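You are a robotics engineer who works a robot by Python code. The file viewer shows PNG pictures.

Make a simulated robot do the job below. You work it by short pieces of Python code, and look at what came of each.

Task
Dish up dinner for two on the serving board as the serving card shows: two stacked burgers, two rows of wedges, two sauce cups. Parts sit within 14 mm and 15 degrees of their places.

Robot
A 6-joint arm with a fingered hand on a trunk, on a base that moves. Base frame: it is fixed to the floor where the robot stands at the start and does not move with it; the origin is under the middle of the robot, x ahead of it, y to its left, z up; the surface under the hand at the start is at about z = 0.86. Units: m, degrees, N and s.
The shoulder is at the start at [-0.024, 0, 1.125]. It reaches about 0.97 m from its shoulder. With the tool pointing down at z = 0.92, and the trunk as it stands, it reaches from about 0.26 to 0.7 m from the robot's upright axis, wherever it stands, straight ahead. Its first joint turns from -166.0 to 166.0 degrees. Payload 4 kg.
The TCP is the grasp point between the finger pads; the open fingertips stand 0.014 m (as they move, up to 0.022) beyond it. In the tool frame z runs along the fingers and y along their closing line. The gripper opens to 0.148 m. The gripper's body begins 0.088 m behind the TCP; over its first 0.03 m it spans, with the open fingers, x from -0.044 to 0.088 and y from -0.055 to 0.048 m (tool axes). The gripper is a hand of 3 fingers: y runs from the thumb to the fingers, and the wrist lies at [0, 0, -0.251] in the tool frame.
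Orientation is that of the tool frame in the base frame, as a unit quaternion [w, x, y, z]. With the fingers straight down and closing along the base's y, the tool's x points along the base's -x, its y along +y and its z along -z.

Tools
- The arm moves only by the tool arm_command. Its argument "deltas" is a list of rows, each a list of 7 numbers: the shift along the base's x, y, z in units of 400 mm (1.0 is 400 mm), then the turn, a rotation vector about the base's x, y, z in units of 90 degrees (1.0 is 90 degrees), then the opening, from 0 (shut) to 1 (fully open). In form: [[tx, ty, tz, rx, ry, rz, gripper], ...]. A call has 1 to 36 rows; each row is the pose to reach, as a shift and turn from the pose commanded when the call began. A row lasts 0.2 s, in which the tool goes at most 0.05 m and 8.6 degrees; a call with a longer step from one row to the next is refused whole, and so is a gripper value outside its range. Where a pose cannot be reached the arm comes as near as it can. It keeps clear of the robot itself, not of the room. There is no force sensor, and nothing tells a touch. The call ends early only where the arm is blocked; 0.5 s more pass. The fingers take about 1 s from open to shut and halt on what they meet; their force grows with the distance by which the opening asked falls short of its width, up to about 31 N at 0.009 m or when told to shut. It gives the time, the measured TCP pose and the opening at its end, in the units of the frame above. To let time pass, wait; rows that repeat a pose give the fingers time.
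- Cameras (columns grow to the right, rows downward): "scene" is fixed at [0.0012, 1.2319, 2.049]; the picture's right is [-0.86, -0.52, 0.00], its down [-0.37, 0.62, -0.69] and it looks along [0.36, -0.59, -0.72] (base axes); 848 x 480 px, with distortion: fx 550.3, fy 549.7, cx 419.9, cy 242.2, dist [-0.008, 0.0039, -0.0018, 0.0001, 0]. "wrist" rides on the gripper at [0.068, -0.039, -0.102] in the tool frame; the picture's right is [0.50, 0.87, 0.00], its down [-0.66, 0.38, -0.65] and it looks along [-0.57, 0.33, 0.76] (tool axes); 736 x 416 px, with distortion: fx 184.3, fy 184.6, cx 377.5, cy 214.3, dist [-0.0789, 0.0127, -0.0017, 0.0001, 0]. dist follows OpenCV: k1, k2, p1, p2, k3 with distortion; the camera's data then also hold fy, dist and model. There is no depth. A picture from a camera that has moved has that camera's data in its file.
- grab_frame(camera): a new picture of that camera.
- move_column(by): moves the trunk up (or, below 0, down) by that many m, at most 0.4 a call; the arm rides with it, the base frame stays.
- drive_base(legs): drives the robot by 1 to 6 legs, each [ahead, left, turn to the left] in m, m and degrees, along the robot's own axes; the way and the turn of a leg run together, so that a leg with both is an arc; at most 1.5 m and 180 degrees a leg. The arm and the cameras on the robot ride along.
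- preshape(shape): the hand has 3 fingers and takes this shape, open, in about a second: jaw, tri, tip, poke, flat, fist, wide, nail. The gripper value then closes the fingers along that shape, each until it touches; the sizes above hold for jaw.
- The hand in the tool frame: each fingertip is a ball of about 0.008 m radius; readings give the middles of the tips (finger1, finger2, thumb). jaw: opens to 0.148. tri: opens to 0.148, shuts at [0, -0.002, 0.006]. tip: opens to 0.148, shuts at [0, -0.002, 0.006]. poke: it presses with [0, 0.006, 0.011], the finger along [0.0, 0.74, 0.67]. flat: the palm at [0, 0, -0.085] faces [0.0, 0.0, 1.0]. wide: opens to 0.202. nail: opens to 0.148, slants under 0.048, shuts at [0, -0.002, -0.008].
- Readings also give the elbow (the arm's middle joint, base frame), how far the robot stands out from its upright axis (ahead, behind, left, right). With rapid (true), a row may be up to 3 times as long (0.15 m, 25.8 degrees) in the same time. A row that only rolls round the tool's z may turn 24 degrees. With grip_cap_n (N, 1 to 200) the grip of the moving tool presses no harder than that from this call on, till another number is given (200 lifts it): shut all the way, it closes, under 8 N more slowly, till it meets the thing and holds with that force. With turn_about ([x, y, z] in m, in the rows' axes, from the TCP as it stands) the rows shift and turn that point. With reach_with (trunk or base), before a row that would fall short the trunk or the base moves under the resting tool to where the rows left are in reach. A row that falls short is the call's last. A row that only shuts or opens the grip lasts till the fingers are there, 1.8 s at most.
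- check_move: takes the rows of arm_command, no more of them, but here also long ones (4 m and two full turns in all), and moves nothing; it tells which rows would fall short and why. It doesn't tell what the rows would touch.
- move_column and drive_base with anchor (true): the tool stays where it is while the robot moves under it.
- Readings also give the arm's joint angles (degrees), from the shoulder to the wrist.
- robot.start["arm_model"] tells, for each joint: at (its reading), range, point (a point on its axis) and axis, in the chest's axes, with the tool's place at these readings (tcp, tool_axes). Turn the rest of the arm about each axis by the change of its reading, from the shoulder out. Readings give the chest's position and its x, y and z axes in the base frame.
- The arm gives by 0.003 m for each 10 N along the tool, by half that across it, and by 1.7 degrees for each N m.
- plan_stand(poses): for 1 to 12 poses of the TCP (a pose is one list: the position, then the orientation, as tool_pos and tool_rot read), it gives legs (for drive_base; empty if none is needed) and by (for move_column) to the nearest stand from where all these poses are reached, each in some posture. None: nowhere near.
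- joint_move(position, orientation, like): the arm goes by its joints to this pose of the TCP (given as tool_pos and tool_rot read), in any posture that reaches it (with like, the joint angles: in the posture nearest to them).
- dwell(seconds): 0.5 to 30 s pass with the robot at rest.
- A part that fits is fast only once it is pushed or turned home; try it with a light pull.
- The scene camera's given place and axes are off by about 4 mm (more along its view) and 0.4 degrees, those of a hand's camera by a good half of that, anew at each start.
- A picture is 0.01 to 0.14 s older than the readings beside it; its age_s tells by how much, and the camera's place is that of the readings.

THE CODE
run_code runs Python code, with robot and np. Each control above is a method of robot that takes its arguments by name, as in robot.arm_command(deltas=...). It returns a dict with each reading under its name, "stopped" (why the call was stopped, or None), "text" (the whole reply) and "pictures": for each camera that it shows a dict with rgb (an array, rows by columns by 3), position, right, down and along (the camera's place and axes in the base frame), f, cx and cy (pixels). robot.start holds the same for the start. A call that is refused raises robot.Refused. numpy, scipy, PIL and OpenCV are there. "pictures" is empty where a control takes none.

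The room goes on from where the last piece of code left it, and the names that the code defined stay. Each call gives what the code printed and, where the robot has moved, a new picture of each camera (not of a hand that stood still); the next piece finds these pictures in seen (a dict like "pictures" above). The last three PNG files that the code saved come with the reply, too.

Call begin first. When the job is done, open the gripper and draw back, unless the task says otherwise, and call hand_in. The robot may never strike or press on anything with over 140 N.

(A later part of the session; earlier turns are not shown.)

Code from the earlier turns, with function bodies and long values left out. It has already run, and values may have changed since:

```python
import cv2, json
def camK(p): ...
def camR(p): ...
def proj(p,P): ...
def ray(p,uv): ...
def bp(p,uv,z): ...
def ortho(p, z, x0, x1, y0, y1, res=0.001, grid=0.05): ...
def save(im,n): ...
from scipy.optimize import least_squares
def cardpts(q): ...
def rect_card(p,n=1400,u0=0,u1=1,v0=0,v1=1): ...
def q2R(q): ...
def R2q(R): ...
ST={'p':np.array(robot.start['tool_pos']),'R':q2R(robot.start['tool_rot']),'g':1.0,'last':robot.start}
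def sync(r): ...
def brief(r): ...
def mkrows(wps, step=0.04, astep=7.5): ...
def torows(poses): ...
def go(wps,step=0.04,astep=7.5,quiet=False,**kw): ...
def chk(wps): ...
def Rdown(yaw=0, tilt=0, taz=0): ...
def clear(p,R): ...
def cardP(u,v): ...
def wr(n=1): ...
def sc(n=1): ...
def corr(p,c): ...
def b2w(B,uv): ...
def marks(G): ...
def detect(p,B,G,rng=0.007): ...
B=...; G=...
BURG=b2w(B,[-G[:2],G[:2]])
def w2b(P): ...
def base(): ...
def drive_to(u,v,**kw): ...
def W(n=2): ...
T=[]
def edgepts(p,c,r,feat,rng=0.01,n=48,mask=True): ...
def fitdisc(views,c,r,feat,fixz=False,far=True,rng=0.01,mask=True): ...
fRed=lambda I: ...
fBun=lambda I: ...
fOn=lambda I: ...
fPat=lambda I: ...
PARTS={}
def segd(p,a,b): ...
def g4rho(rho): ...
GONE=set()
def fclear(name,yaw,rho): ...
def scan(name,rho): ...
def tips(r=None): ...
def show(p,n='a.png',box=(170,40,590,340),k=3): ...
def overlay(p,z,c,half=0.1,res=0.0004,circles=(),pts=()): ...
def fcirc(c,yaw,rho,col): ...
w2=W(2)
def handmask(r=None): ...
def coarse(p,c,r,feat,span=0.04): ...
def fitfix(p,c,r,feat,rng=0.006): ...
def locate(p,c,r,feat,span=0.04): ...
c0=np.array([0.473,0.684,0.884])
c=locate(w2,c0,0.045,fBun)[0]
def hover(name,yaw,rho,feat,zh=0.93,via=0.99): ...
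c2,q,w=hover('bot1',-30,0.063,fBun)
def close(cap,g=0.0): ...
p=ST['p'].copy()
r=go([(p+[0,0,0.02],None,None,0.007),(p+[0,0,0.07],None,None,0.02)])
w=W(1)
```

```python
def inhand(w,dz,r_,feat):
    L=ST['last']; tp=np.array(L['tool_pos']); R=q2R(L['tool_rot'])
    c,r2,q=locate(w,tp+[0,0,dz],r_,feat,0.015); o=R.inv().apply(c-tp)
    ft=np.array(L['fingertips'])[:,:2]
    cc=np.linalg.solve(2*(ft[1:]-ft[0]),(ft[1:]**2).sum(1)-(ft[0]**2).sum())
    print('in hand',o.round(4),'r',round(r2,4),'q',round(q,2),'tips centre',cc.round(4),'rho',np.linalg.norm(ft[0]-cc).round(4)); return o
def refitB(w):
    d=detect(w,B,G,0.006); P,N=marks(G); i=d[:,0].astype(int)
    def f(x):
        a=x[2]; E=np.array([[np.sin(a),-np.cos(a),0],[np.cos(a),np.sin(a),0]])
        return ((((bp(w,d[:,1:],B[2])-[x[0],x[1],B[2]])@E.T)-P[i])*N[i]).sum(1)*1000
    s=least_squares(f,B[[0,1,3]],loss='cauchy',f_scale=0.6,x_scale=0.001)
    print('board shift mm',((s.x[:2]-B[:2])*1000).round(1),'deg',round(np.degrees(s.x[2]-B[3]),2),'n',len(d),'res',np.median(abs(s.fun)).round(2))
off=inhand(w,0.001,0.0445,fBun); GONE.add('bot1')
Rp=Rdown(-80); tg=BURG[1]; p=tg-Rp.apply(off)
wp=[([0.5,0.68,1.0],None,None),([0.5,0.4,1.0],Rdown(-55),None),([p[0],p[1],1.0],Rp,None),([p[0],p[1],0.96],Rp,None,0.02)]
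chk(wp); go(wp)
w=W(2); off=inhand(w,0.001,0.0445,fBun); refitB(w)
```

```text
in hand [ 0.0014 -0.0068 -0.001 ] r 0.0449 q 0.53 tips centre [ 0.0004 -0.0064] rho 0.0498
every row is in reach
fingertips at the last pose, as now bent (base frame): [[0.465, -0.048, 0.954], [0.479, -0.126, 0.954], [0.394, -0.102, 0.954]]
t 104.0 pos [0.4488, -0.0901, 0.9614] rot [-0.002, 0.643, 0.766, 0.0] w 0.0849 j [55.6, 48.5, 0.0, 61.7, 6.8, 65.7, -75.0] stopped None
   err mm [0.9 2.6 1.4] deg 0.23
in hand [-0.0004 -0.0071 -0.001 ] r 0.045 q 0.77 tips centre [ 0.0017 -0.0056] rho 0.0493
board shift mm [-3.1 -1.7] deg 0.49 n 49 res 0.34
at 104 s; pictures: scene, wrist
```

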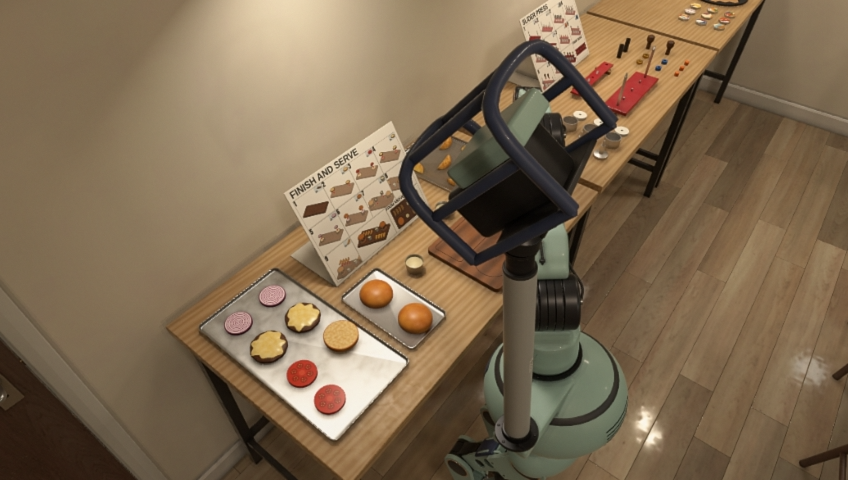

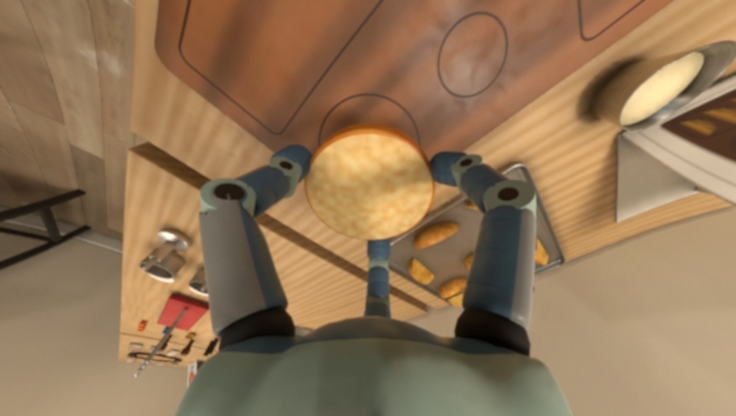

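```python
def settle(p,R=None,tol=0.0012,n=2):
    # go to p, and correct the measured error
    p=np.array(p,float); r=go([(p,R,None,0.01)],quiet=True)
    for i in range(n):
        e=np.array(r['tool_pos'])-p
        if np.linalg.norm(e[:2])<tol*1.5 and abs(e[2])<tol: break
        r=go([(ST['p']-0.8*e,None,None)],quiet=True)
    return r
def put(tg,off,ztcp,rho_open,R=None,up=0.09):
    R=R or ST['R']; p=np.array(tg,float)-R.apply(off)
    go([([p[0],p[1],ztcp+0.02],R,None,0.015)],quiet=True)
    r=settle([p[0],p[1],ztcp+0.007],n=1); e=np.array(r['tool_pos'])-ST['p']
    q=ST['p'].copy(); q[2]=ztcp
    r=go([(q,None,None,0.003)],quiet=True); print('down',r['tool_pos'],'want',np.round([p[0],p[1],ztcp],4),'w',r['grip_width'],'tipz',np.array(r['fingertips'])[:,2])
    r=go([(None,None,g4rho(rho_open))],quiet=True); r=go([(None,None,None),(None,None,None)],quiet=True); print('open',r['grip_width'],r['fingertips'])
    go([(q+[0,0,0.02],None,None,0.01),(q+[0,0,up],None,None,0.03)],quiet=True)
    return W(2)
off=np.array([0.0007,-0.0065,0])
w=put(BURG[1]+[-0.001,-0.001,0],off,0.8975,0.066)
print(locate(w,BURG[1]+[0,0,0.019],0.045,fBun),BURG[1])
save(overlay(w,0.898,BURG[1],circles=[(BURG[1],0.045,(0,255,0))]),'a.png')
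```

```text
down [0.4459, -0.0948, 0.8977] want [ 0.4465 -0.0931  0.8975] w 0.0849 tipz [0.0062 0.0055 0.0054]
open 0.1167 [[0.0574, 0.033, 0.0058], [-0.0571, 0.0329, 0.0056], [0.0001, -0.0662, 0.0058]]
(array([ 0.43903772, -0.09474861,  0.89828127]), np.float64(0.04508859507439911), 1.0) [ 0.44099097 -0.09257253  0.87928127]
at 111 s; pictures: scene, wrist, a.png
```

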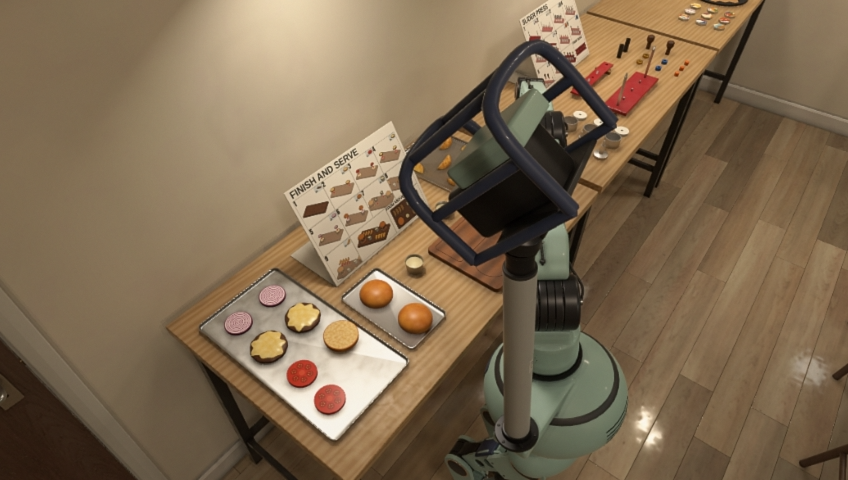

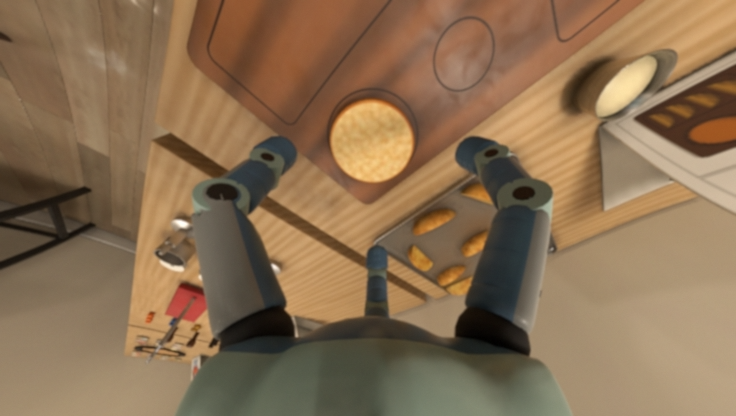

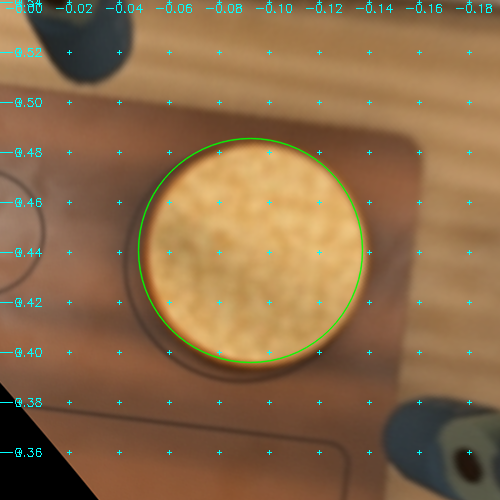

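```python
refitB(w)
def pick(name,yaw,rho,feat,zg,cap=6,zh=0.935,lift=0.07):
    c,r_=PARTS[name]
    c2,q,w=hover(name,yaw,rho,feat,zh)
    if np.linalg.norm(c2-c)>0.006 or q<0.55: show(w); raise RuntimeError('part not where expected')
    go([([c2[0],c2[1],zg+0.022],None,None,0.015)],quiet=True)
    settle([c2[0],c2[1],zg+0.022],n=1)
    w=W(1); c3,r3,q=locate(w,c2,r_,feat); print('  again',c3.round(4),round(q,2))
    if np.linalg.norm(c3-c2)>0.005: show(w); raise RuntimeError('part moved')
    p=ST['p'].copy(); p[2]=zg
    r=go([(p+[0,0,0.005],None,None,0.009),(p,None,None,0.003)],quiet=True); print('  at',r['tool_pos'],'tips',tips().round(4).tolist())
    r=close(cap); z=r['tool_pos'][2]
    r=go([(p+[0,0,0.016],None,None,0.006),(p+[0,0,lift],None,None,0.02)],quiet=True); print('  lifted w',r['grip_width'],r['fingertips'])
    GONE.add(name); w=W(2); show(w)
    return z,inhand(w,c[2]-z,r_,feat)
scan('bot2',0.062)
go([([0.48,0.0,1.0],None,None),([0.5,0.45,1.0],Rdown(-67),None)],step=0.048)
zg,off=pick('bot2',-67,0.063,fBun,0.883)
```

```text
board shift mm [-1.8 -2. ] deg -0.04 n 52 res 0.27
bot2 [(-130, -7), (-120, -7), (-110, -9), (-100, -13), (-90, -9), (-80, -2), (-70, 6), (-60, 4), (-50, -4), (-40, -11), (-30, -12), (-20, -8), (-10, -7)]
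t 113.9 pos [0.5007, 0.4513, 0.9994] rot [0.001, 0.554, 0.832, -0.002] w 0.1167 j [-2.6, 3.6, 0.0, 127.7, -1.0, 41.1, -26.3] stopped None
   err mm [ 0.7  1.3 -0.6] deg 0.41
bot2 at [0.5839 0.652  0.8851] moved mm [-0.4 -1.1  0. ] r 0.0447 q 0.99
  again [0.584  0.6544 0.8851] 0.96
  at [0.5841, 0.652, 0.8839] tips [[0.5904, 0.7152, 0.8774], [0.6336, 0.6129, 0.8772], [0.5261, 0.6274, 0.8775]]
closed t 121.7 w 0.084 rho [0.0449 0.0426 0.0577] tipz [0.0056 0.0059 0.0055] pos [0.5842, 0.6521, 0.8842]
  lifted w 0.0842 [[0.0385, 0.0231, 0.0056], [-0.0367, 0.0216, 0.0059], [-0.0002, -0.0577, 0.0055]]
in hand [-0.0008 -0.0099 -0.0009] r 0.0449 q 0.73 tips centre [ 0.0015 -0.0089] rho 0.0489
at 123 s; pictures: scene, wrist, a.png
```

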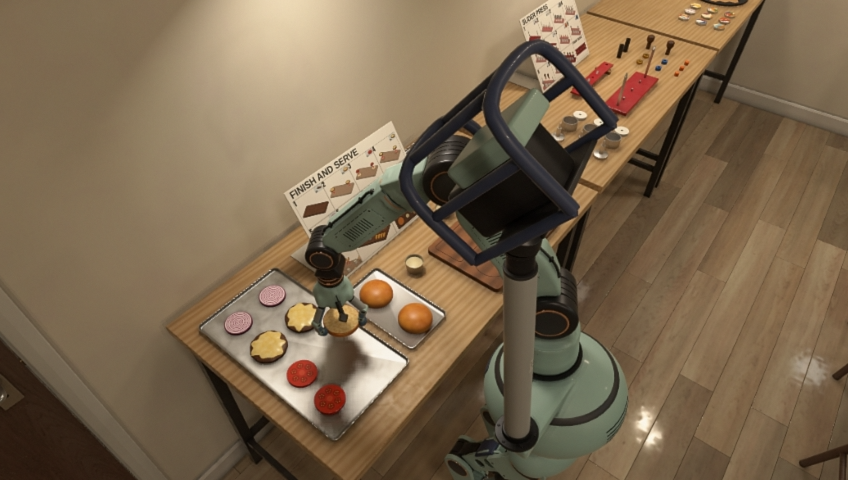

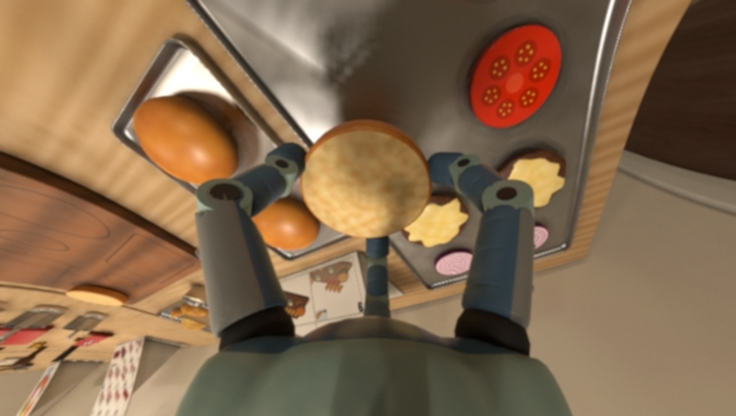

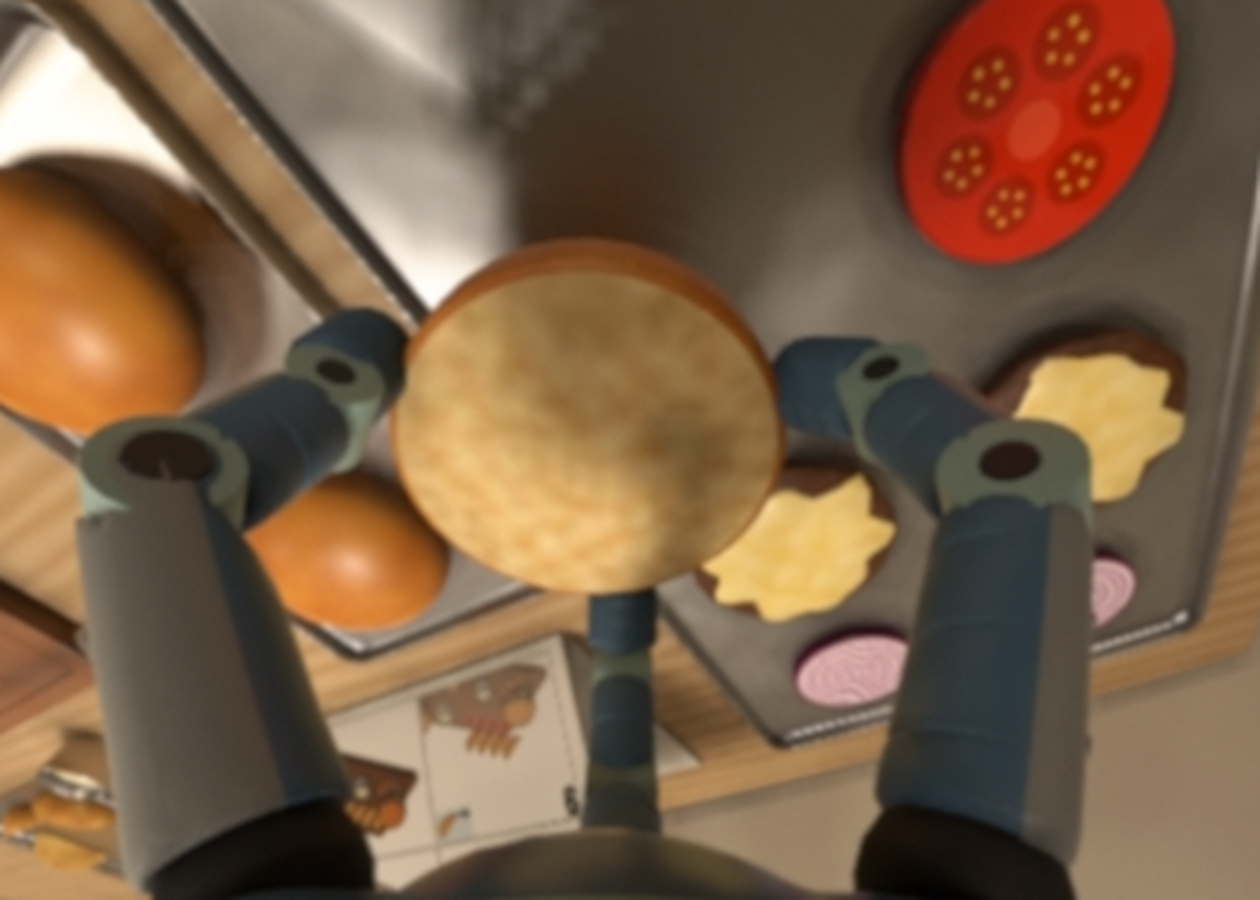

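```python
def carry(tg,off,yaw,zc=1.0,zh=0.96,via=([0.5,0.42],)):
    Rp=Rdown(yaw); p=np.array(tg)-Rp.apply(off); p0=ST['p']
    wp=[([p0[0],p0[1],zc],None,None)]+[([v[0],v[1],zc],Rp,None) for v in via]+[([p[0],p[1],zc],Rp,None),([p[0],p[1],zh],Rp,None,0.02)]
    r=go(wp,quiet=True); print('carried',r['tool_pos'],'w',r['grip_width'],'j',r['joint angles']); return W(2)
w=carry(BURG[0],off,-80); off=inhand(w,0.001,0.0445,fBun); refitB(w)
off=np.array([0.0003,-0.0094,0])
w=put(BURG[0],off,zg+0.0143,0.066)
print(locate(w,BURG[0]+[0,0,0.019],0.045,fBun),BURG[0]); refitB(w)
save(overlay(w,0.898,BURG[0],circles=[(BURG[0],0.045,(0,255,0))]),'a.png')
```

```text
carried [0.3742, 0.2325, 0.9628] w 0.0843 j [40.9, 7.5, 0.0, 133.4, 8.4, 33.7, -64.6]
in hand [-0.0003 -0.0107 -0.001 ] r 0.0444 q 0.63 tips centre [ 0.0019 -0.009 ] rho 0.0488
board shift mm [ 1.2 -2.1] deg -0.27 n 80 res 0.29
down [0.3706, 0.2308, 0.9001] want [0.3716 0.2303 0.8985] w 0.0842 tipz [0.0065 0.0056 0.0063]
open 0.1177 [[0.0567, 0.0339, 0.006], [-0.0572, 0.0323, 0.0061], [-0.0002, -0.0653, 0.0057]]
(array([0.36320947, 0.22974938, 0.89828127]), np.float64(0.045114021302675035), 1.0) [0.36233994 0.22900702 0.87928127]
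board shift mm [ 1.3 -0.7] deg -0.12 n 111 res 0.12
at 134 s; pictures: scene, wrist, a.png
```

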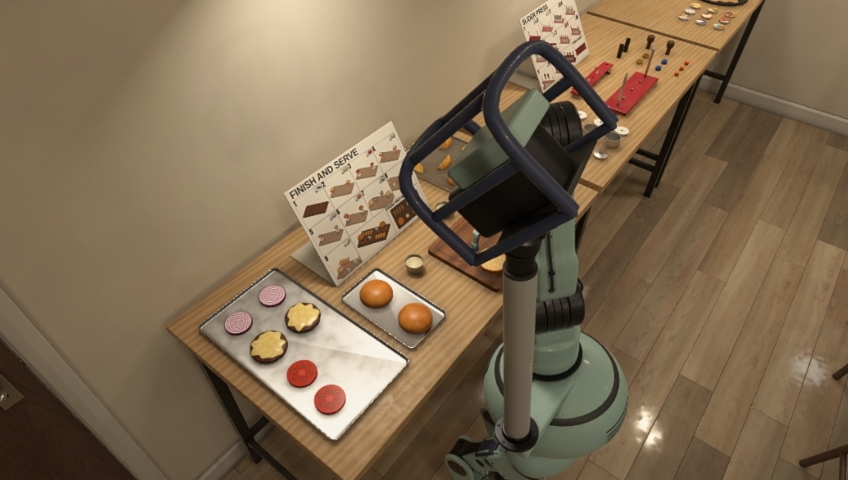

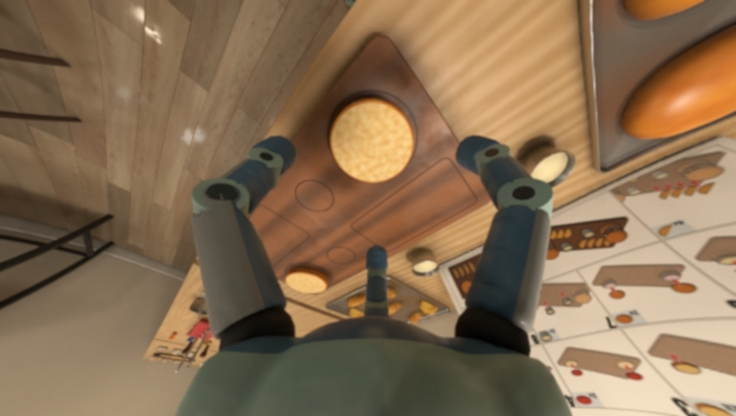

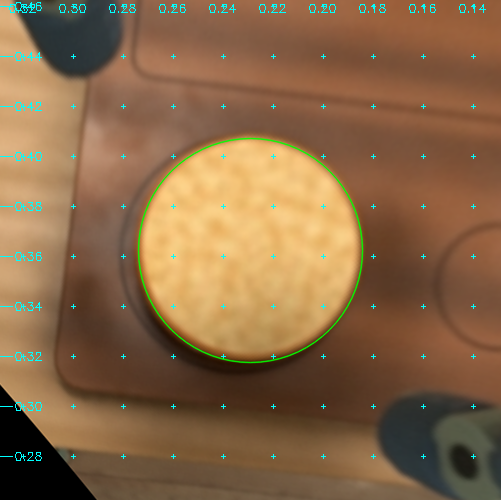

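```python
STK=[np.array([0.3628,0.2295]),np.array([0.4398,-0.094])]
PARTS['tom1']=(np.array([0.5024,0.8055,0.874]),0.037); PARTS['tom2']=(np.array([0.6017,0.7864,0.874]),0.037)
scan('tom2',0.055); scan('tom1',0.055)
go([([0.5,0.42,1.0],Rdown(-70),None),([0.54,0.7,1.0],None,None)],step=0.048,quiet=True)
c2,q,w=hover('tom2',-70,0.056,fRed,0.92)
print(fitdisc([w]+T,c2,0.037,fRed,mask=False))
show(w)
```

```text
tom2 [(-130, 14), (-120, 7), (-110, 3), (-100, 1), (-90, 3), (-80, 2), (-70, 1), (-60, 1), (-50, 3), (-40, 6), (-30, 11), (-20, 15), (-10, 14)]
tom1 [(-130, 16), (-120, 15), (-110, 8), (-100, 2), (-90, -3), (-80, -6), (-70, -8), (-60, -7), (-50, -6), (-40, -2), (-30, 3), (-20, 8), (-10, 16)]
tom2 at [0.6006 0.7878 0.874 ] moved mm [-1.1  1.4  0. ] r 0.0367 q 0.94
(array([0.60165922, 0.78665259, 0.87409134]), np.float64(0.036656867811632694), np.float64(0.7742351591694535), 191)
at 138 s; pictures: scene, wrist, a.png
```

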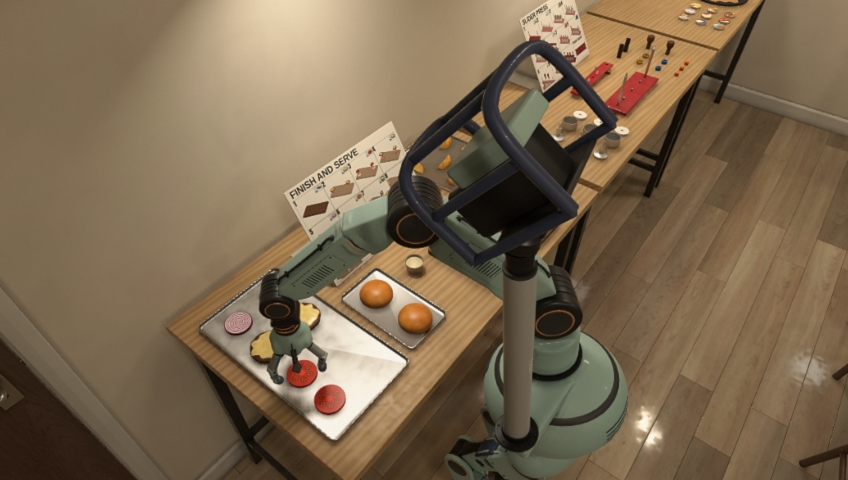

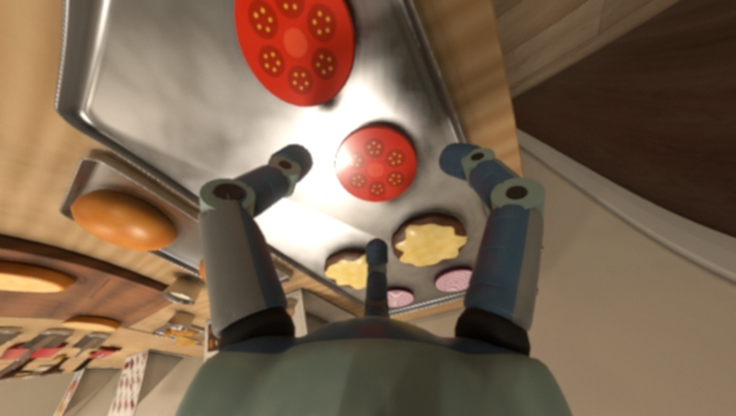

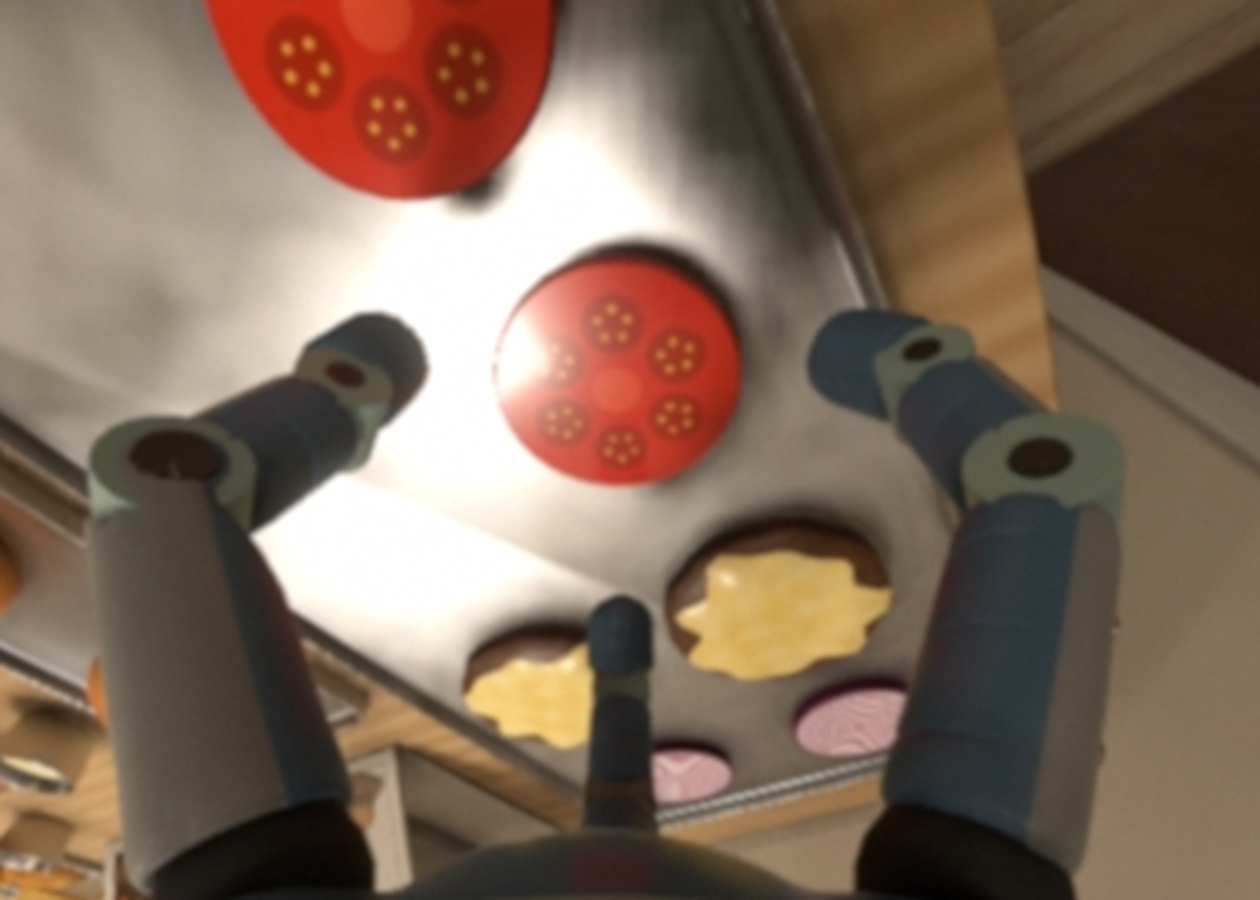

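```python
zg,off=pick('tom2',-15,0.055,fRed,0.8790,cap=6,zh=0.92)
```

```text
tom2 at [0.6021 0.7873 0.874 ] moved mm [0.4 0.9 0. ] r 0.0369 q 0.93
  again [0.6033 0.7857 0.874 ] 0.86
  at [0.602, 0.7869, 0.8795] tips [[0.564, 0.8263, 0.8733], [0.6559, 0.8003, 0.8739], [0.5882, 0.7344, 0.8738]]
closed t 146.3 w 0.0671 rho [0.0416 0.0421 0.0411] tipz [0.0053 0.0052 0.0067] pos [0.6019, 0.7867, 0.8792]
  lifted w 0.0671 [[0.036, 0.0209, 0.0053], [-0.0365, 0.0209, 0.0052], [0.0005, -0.0411, 0.0067]]
in hand [0.0008 0.0001 0.0052] r 0.0366 q 0.67 tips centre [-0.0003  0.0005] rho 0.0416
at 148 s; pictures: scene, wrist, a.png
```

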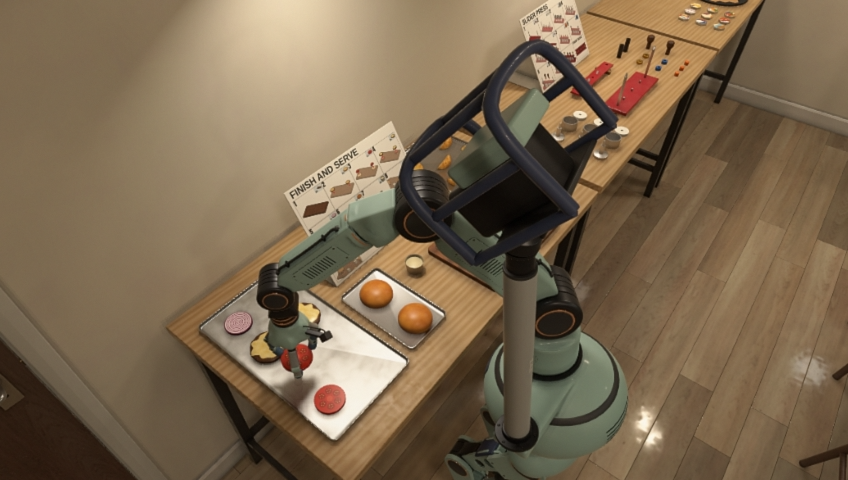

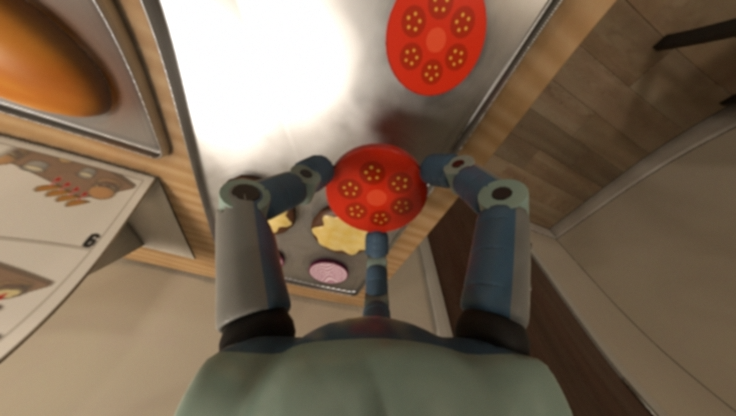

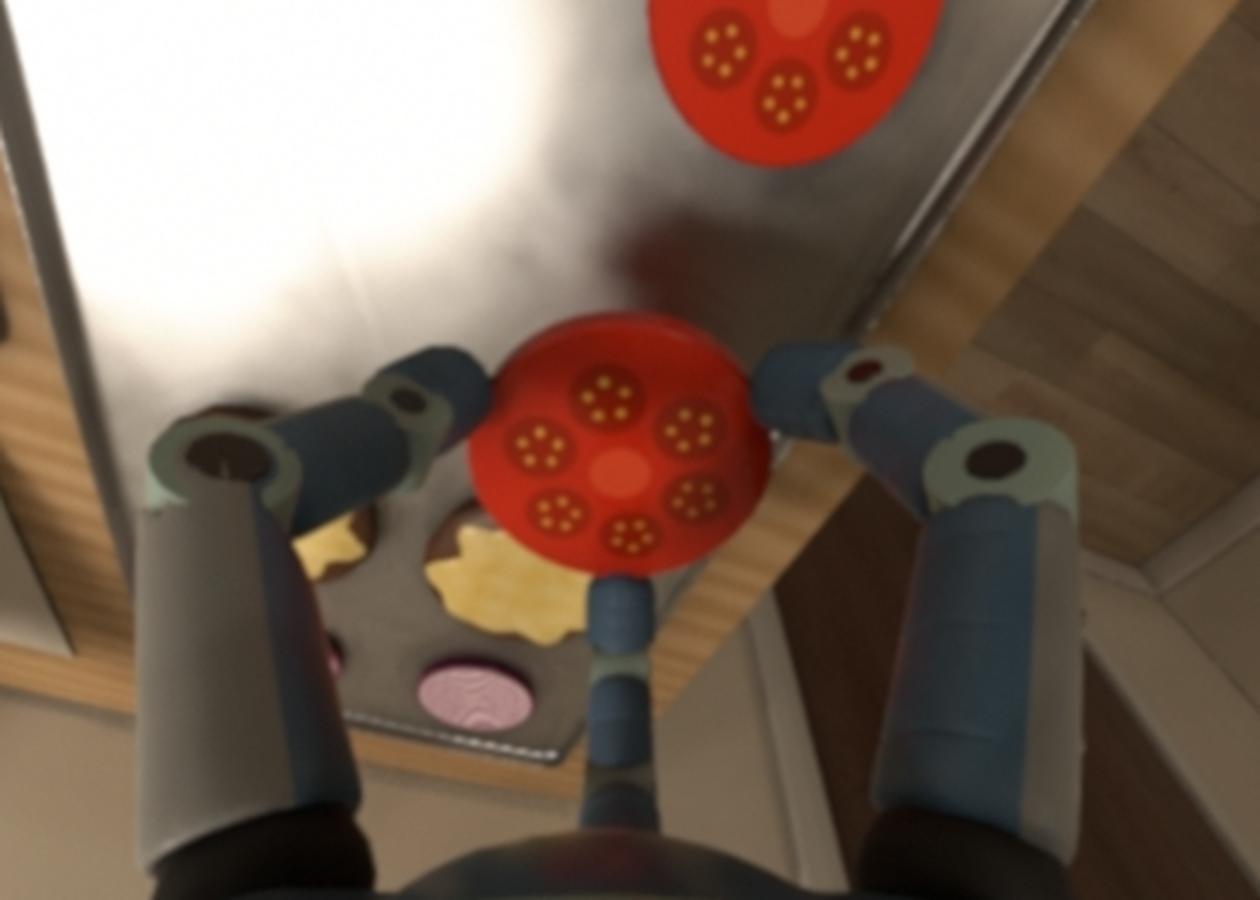

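```python
ZF=0.865
def stackon(k,off,ztop,zg,rho_open,feat,r_under,yaw=-80,gap=0.0012,via=([0.5,0.42],),zc=1.02,dz=None):
    tg=np.r_[STK[k],ztop]
    w=carry(tg,off,yaw,zc=zc,zh=ztop+0.1,via=via)
    c,r2,q=fitfix(w,tg,r_under,feat); print('under',c.round(4),'d mm',((c-tg)*1000).round(1),'r',round(r2,4),'q',round(q,2)); refitB(w)
    if np.linalg.norm(c-tg)>0.006: show(w); raise RuntimeError('stack not where expected')
    return put(tg,off,zg+ztop-ZF+gap,rho_open)
w=stackon(1,np.array([0.0003,0.0003,0]),0.8985,zg,0.058,fBun,0.045)
tg=np.r_[STK[1],0.9075]; print(locate(w,tg,0.037,fRed))
save(overlay(w,0.9075,tg,circles=[(tg,0.037,(0,255,0))]),'a.png')
```

```text
carried [0.44, -0.0934, 0.9988] w 0.0663 j [56.7, 46.2, 0.0, 59.9, 6.6, 69.8, -75.4]
under [ 0.4391 -0.0928  0.8985] d mm [-0.7  1.2  0. ] r 0.0448 q 0.72
board shift mm [-1.3 -0.5] deg 0.01 n 60 res 0.35
down [0.4411, -0.093, 0.9131] want [ 0.4396 -0.0943  0.9139] w 0.0662 tipz [0.0053 0.0054 0.0067]
open 0.0981 [[0.0502, 0.0289, 0.0071], [-0.0507, 0.0292, 0.0067], [0.0004, -0.0577, 0.0062]]
(array([ 0.44171706, -0.094738  ,  0.9075    ]), np.float64(0.03618192447211172), 0.9863013698630136)
at 160 s; pictures: scene, wrist, a.png
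```

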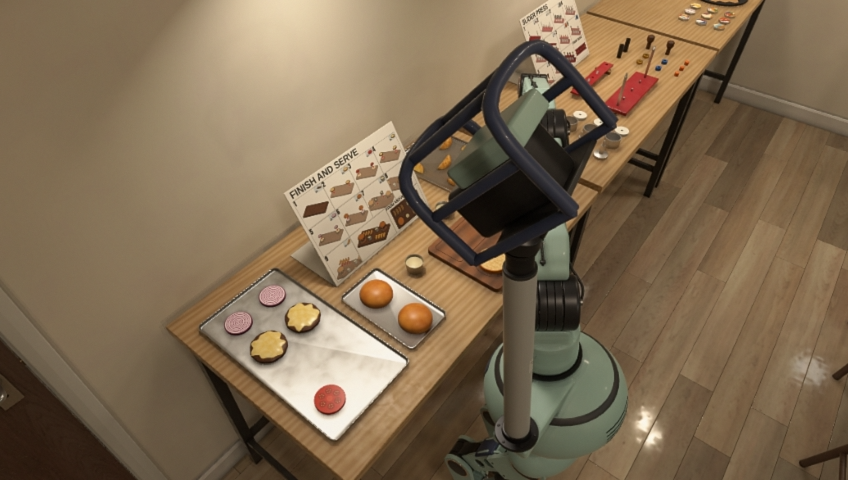

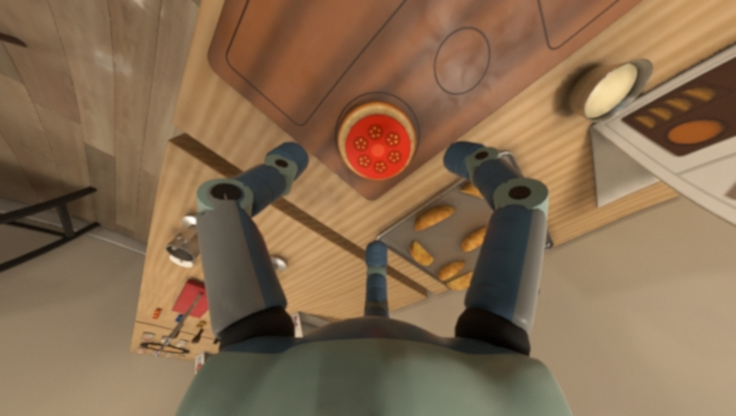

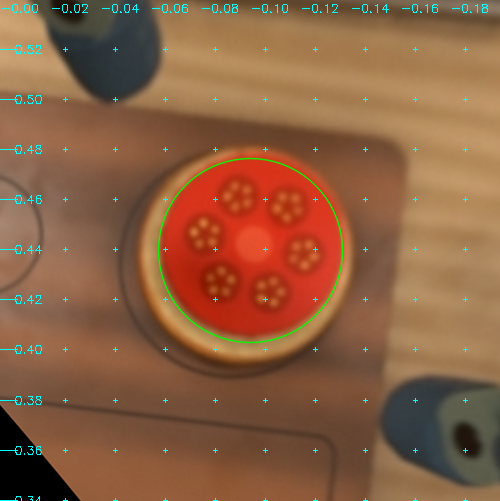

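```python
def back(yaw,to,zc=1.03):
    p0=ST['p']; go([([p0[0],p0[1],zc],None,None),([0.5,0.42,zc],Rdown((yaw-80)/2),None),([to[0],to[1],zc],Rdown(yaw),None)],step=0.048,quiet=True)
back(-8,[0.5,0.75])
zg,off=pick('tom1',-8,0.055,fRed,0.8790,cap=6,zh=0.92)
```

```text
tom1 at [0.5024 0.8059 0.874 ] moved mm [0.  0.4 0. ] r 0.0373 q 0.95
  again [0.5032 0.8063 0.874 ] 0.86
  at [0.5046, 0.8068, 0.8795] tips [[0.4613, 0.8404, 0.8729], [0.5554, 0.8264, 0.8735], [0.4966, 0.7519, 0.8739]]
closed t 170.6 w 0.0678 rho [0.0423 0.0404 0.0417] tipz [0.0064 0.0041 0.0048] pos [0.5046, 0.8068, 0.8796]
  lifted w 0.0678 [[0.0367, 0.021, 0.0064], [-0.0348, 0.0206, 0.0041], [0.0003, -0.0417, 0.0048]]
in hand [-0.0003 -0.0003  0.0056] r 0.0367 q 0.74 tips centre [ 0.0011 -0.0002] rho 0.0415
at 172 s; pictures: scene, wrist, a.png
```

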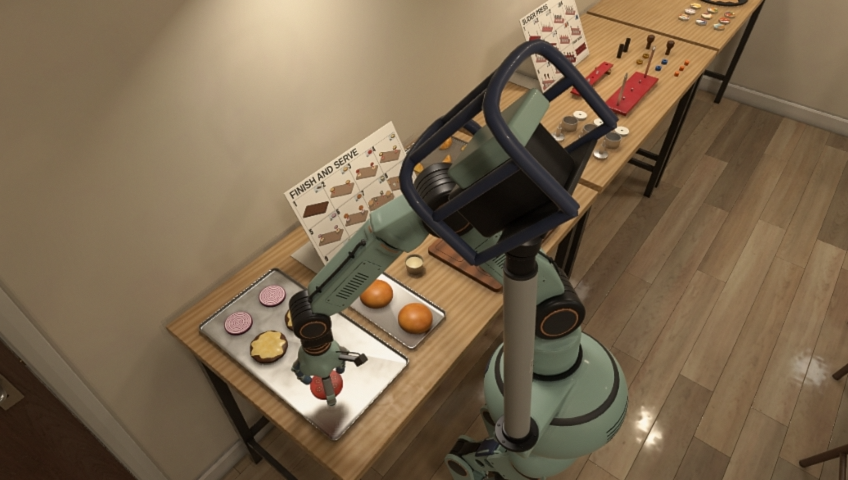

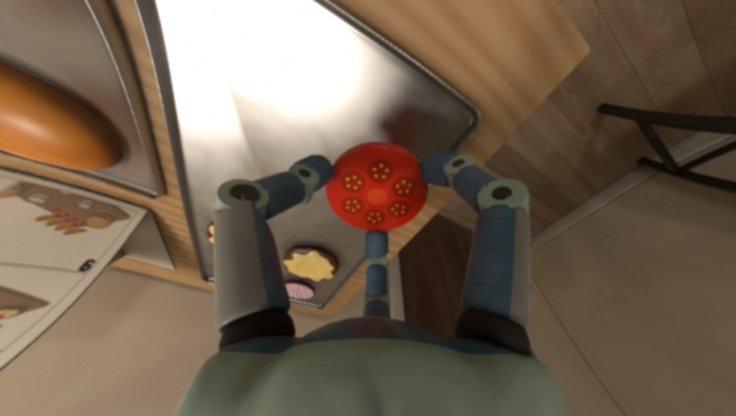

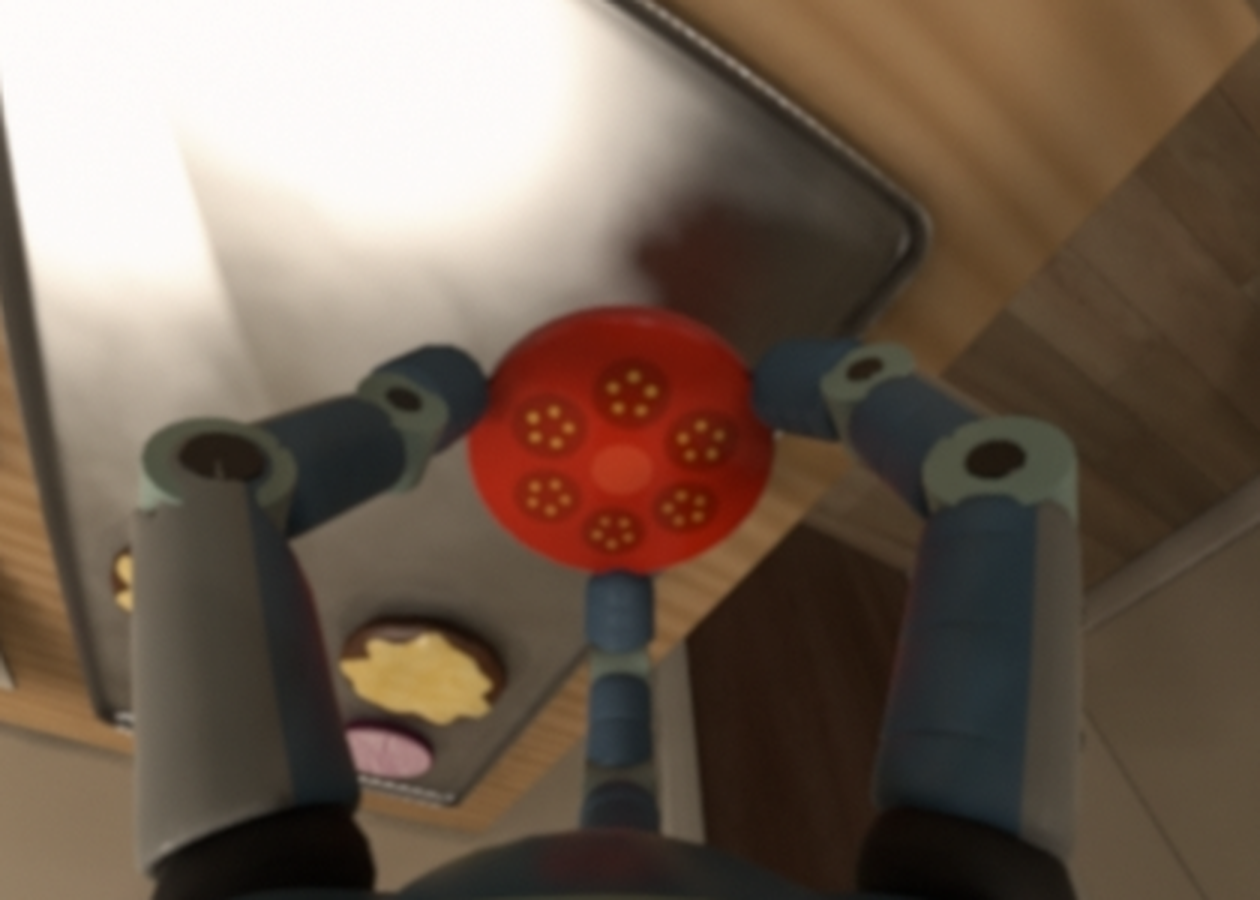

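```python
w=stackon(0,np.array([0.0003,0.0,0]),0.8985,zg,0.058,fBun,0.045)
tg=np.r_[STK[0],0.9075]; print(locate(w,tg,0.037,fRed))
save(overlay(w,0.9075,tg,circles=[(tg,0.037,(0,255,0))]),'a.png')
go([([0.46,0.36,1.0],Rdown(-150),None)],astep=8.4,quiet=True); w2=W(2)
print(fitdisc([w,w2],tg,0.037,fRed,mask=False)); print(fitdisc([w,w2],tg-[0,0,0.009],0.045,lambda I:I[...,1],mask=False,rng=0.005))
```

```text
carried [0.3639, 0.2298, 1.0002] w 0.0681 j [43.2, 2.1, 0.0, 132.4, 8.1, 40.3, -65.9]
under [0.3623 0.2308 0.8985] d mm [-0.5  1.3  0. ] r 0.0452 q 0.7
board shift mm [ 2.  -1.8] deg -0.28 n 86 res 0.42
down [0.3623, 0.2277, 0.915] want [0.3629 0.2292 0.9143] w 0.068 tipz [0.0056 0.0056 0.0048]
open 0.099 [[0.049, 0.0294, 0.0067], [-0.0508, 0.0292, 0.0064], [0.0003, -0.0582, 0.0059]]
(array([0.3623003 , 0.22934588, 0.9075    ]), np.float64(0.03638927877933662), 0.9863013698630136)
(array([0.36185831, 0.22989004, 0.90883048]), np.float64(0.03618703935453979), np.float64(0.2518499890285485), 54)
(array([0.36286373, 0.22952846, 0.90391135]), np.float64(0.04265451156941922), np.float64(0.28584747129761434), 56)
at 186 s; pictures: scene, wrist, a.png
```

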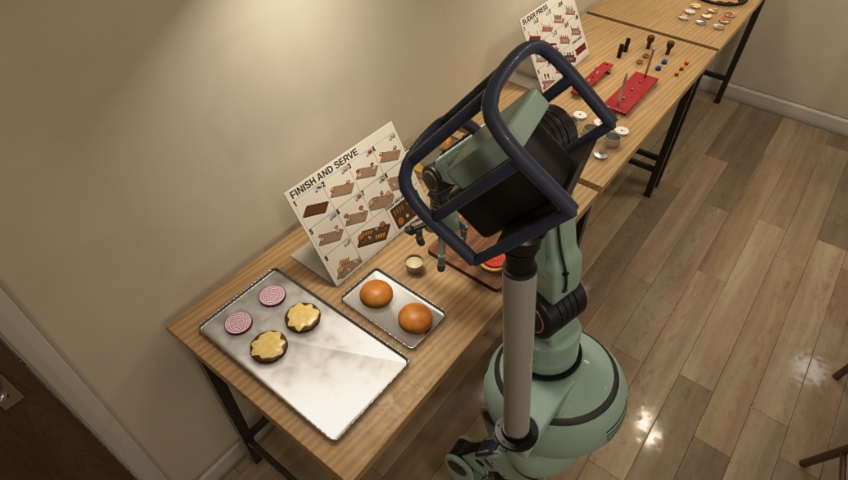

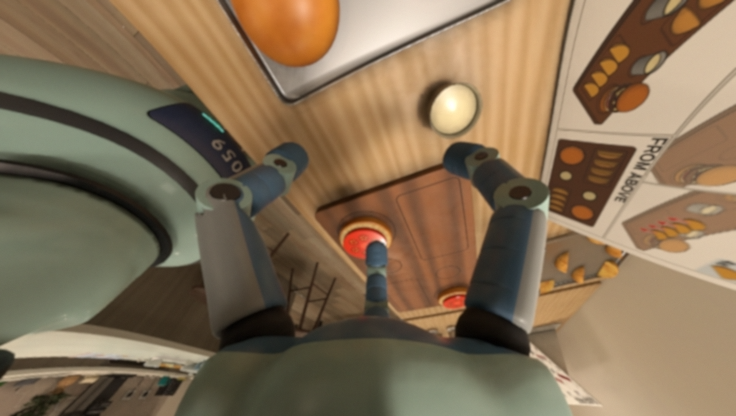

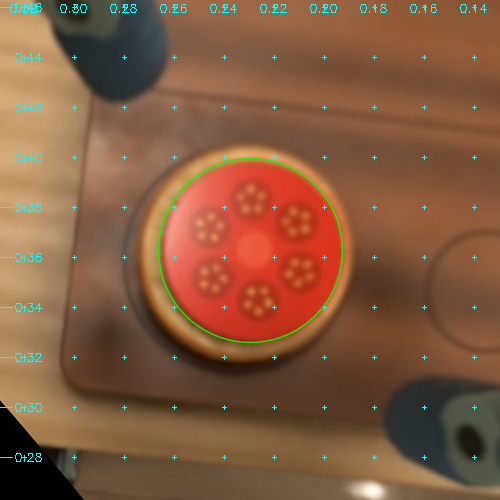

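```python
PARTS['pat1']=(np.array([0.7194,0.7715,0.878]),0.045); PARTS['pat2']=(np.array([0.7072,0.6586,0.878]),0.045)
PARTS['on1']=(np.array([0.839,0.759,0.874]),0.036); PARTS['on2']=(np.array([0.827,0.645,0.874]),0.036)
def best(name,rho,lo=-130,hi=-10):
    ys=np.arange(lo,hi+1,2); cl=[fclear(name,y,rho) for y in ys]; k=int(np.argmax(cl)); print(name,'best yaw',ys[k],'clear mm',round(cl[k]*1000,1)); return float(ys[k])
scan('pat1',0.061); scan('pat2',0.061)
y2=best('pat2',0.061); y1=best('pat1',0.061)
go([([0.5,0.5,1.02],Rdown(-90),None),([0.66,0.68,1.0],Rdown(y2),None)],step=0.048,astep=8.4,quiet=True)
c2,q,w=hover('pat2',y2,0.061,fPat,0.93)
save(overlay(w,0.876,c2,circles=fcirc(c2,y2,0.061,(0,255,0))+[(c2,0.045,(0,0,255))]),'a.png')
```

```text
pat1 [(-130, 0), (-120, 0), (-110, 5), (-100, 7), (-90, 2), (-80, -2), (-70, -3), (-60, -3), (-50, -1), (-40, 3), (-30, 8), (-20, 3), (-10, 0)]
pat2 [(-130, -1), (-120, -1), (-110, 1), (-100, 5), (-90, 10), (-80, 3), (-70, 0), (-60, 0), (-50, 5), (-40, 9), (-30, 4), (-20, 0), (-10, -1)]
pat2 best yaw -42 clear mm 10.0
pat1 best yaw -104 clear mm 8.5
pat2 at [0.7081 0.6572 0.878 ] moved mm [ 0.9 -1.4  0. ] r 0.0464 q 0.74
at 191 s; pictures: scene, wrist, a.png
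```

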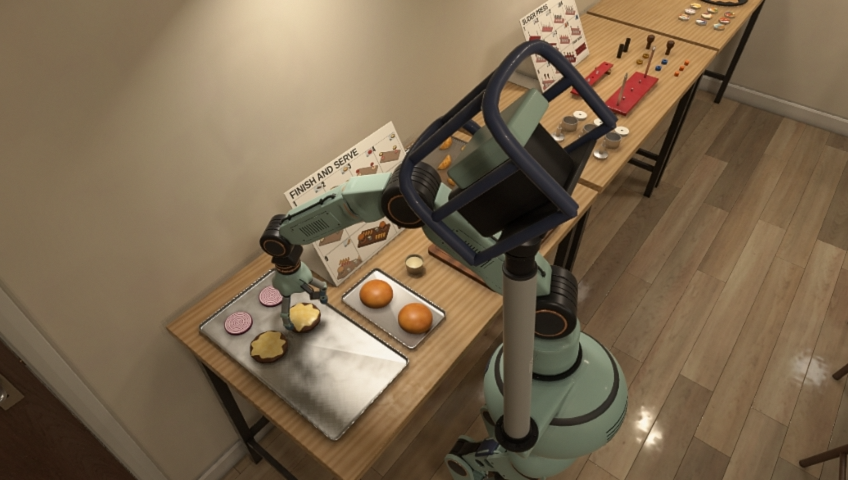

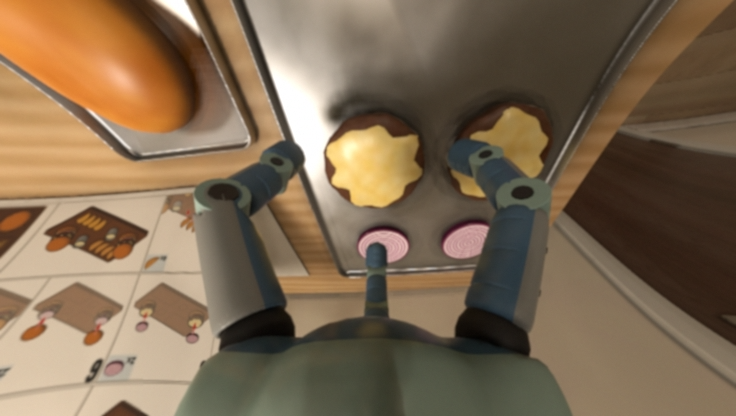

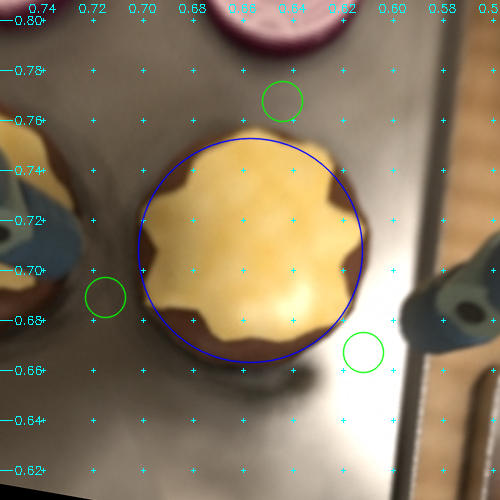

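```python
def pick(name,yaw,rho,feat,zg,cap=6,zh=0.935,lift=0.07,hov=True,qmin=0.5):
    c,r_=PARTS[name]
    if hov:
        c2,q,w=hover(name,yaw,rho,feat,zh)
        if np.linalg.norm(c2-c)>0.006 or q<qmin: show(w); raise RuntimeError('part not where expected')
    else: c2=c
    go([([c2[0],c2[1],zg+0.022],None,None,0.015)],quiet=True)
    settle([c2[0],c2[1],zg+0.022],n=1)
    w=W(1); c3,r3,q=locate(w,c2,r_,feat); print('  again',c3.round(4),round(q,2))
    if np.linalg.norm(c3-c2)>0.005: show(w); raise RuntimeError('part moved')
    p=ST['p'].copy(); p[2]=zg
    r=go([(p+[0,0,0.005],None,None,0.009),(p,None,None,0.003)],quiet=True); print('  at',r['tool_pos'],'tips',tips().round(4).tolist())
    r=close(cap); z=r['tool_pos'][2]
    r=go([(p+[0,0,0.016],None,None,0.006),(p+[0,0,lift],None,None,0.02)],quiet=True); print('  lifted w',r['grip_width'],r['fingertips'])
    GONE.add(name); w=W(2); show(w)
    return z,inhand(w,c[2]-z,r_,feat)
PARTS['pat2']=(c2,0.046)
zg,off=pick('pat2',y2,0.061,fPat,0.8805,cap=8,hov=False)
```

```text
again [0.7073 0.6567 0.878 ] 0.67
  at [0.7094, 0.6576, 0.8804] tips [[0.6901, 0.7158, 0.8745], [0.768, 0.6446, 0.8747], [0.6683, 0.6127, 0.874]]
closed t 195.4 w 0.0903 rho [0.052  0.0507 0.0558] tipz [0.0057 0.0059 0.0067] pos [0.7094, 0.6576, 0.8804]
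  lifted w 0.0903 [[0.0455, 0.0251, 0.0057], [-0.0439, 0.0253, 0.0059], [-0.0001, -0.0558, 0.0067]]
in hand [ 0.002  -0.0048  0.0024] r 0.0455 q 0.67 tips centre [ 0.0007 -0.003 ] rho 0.0528
at 197 s; pictures: scene, wrist, a.png
```

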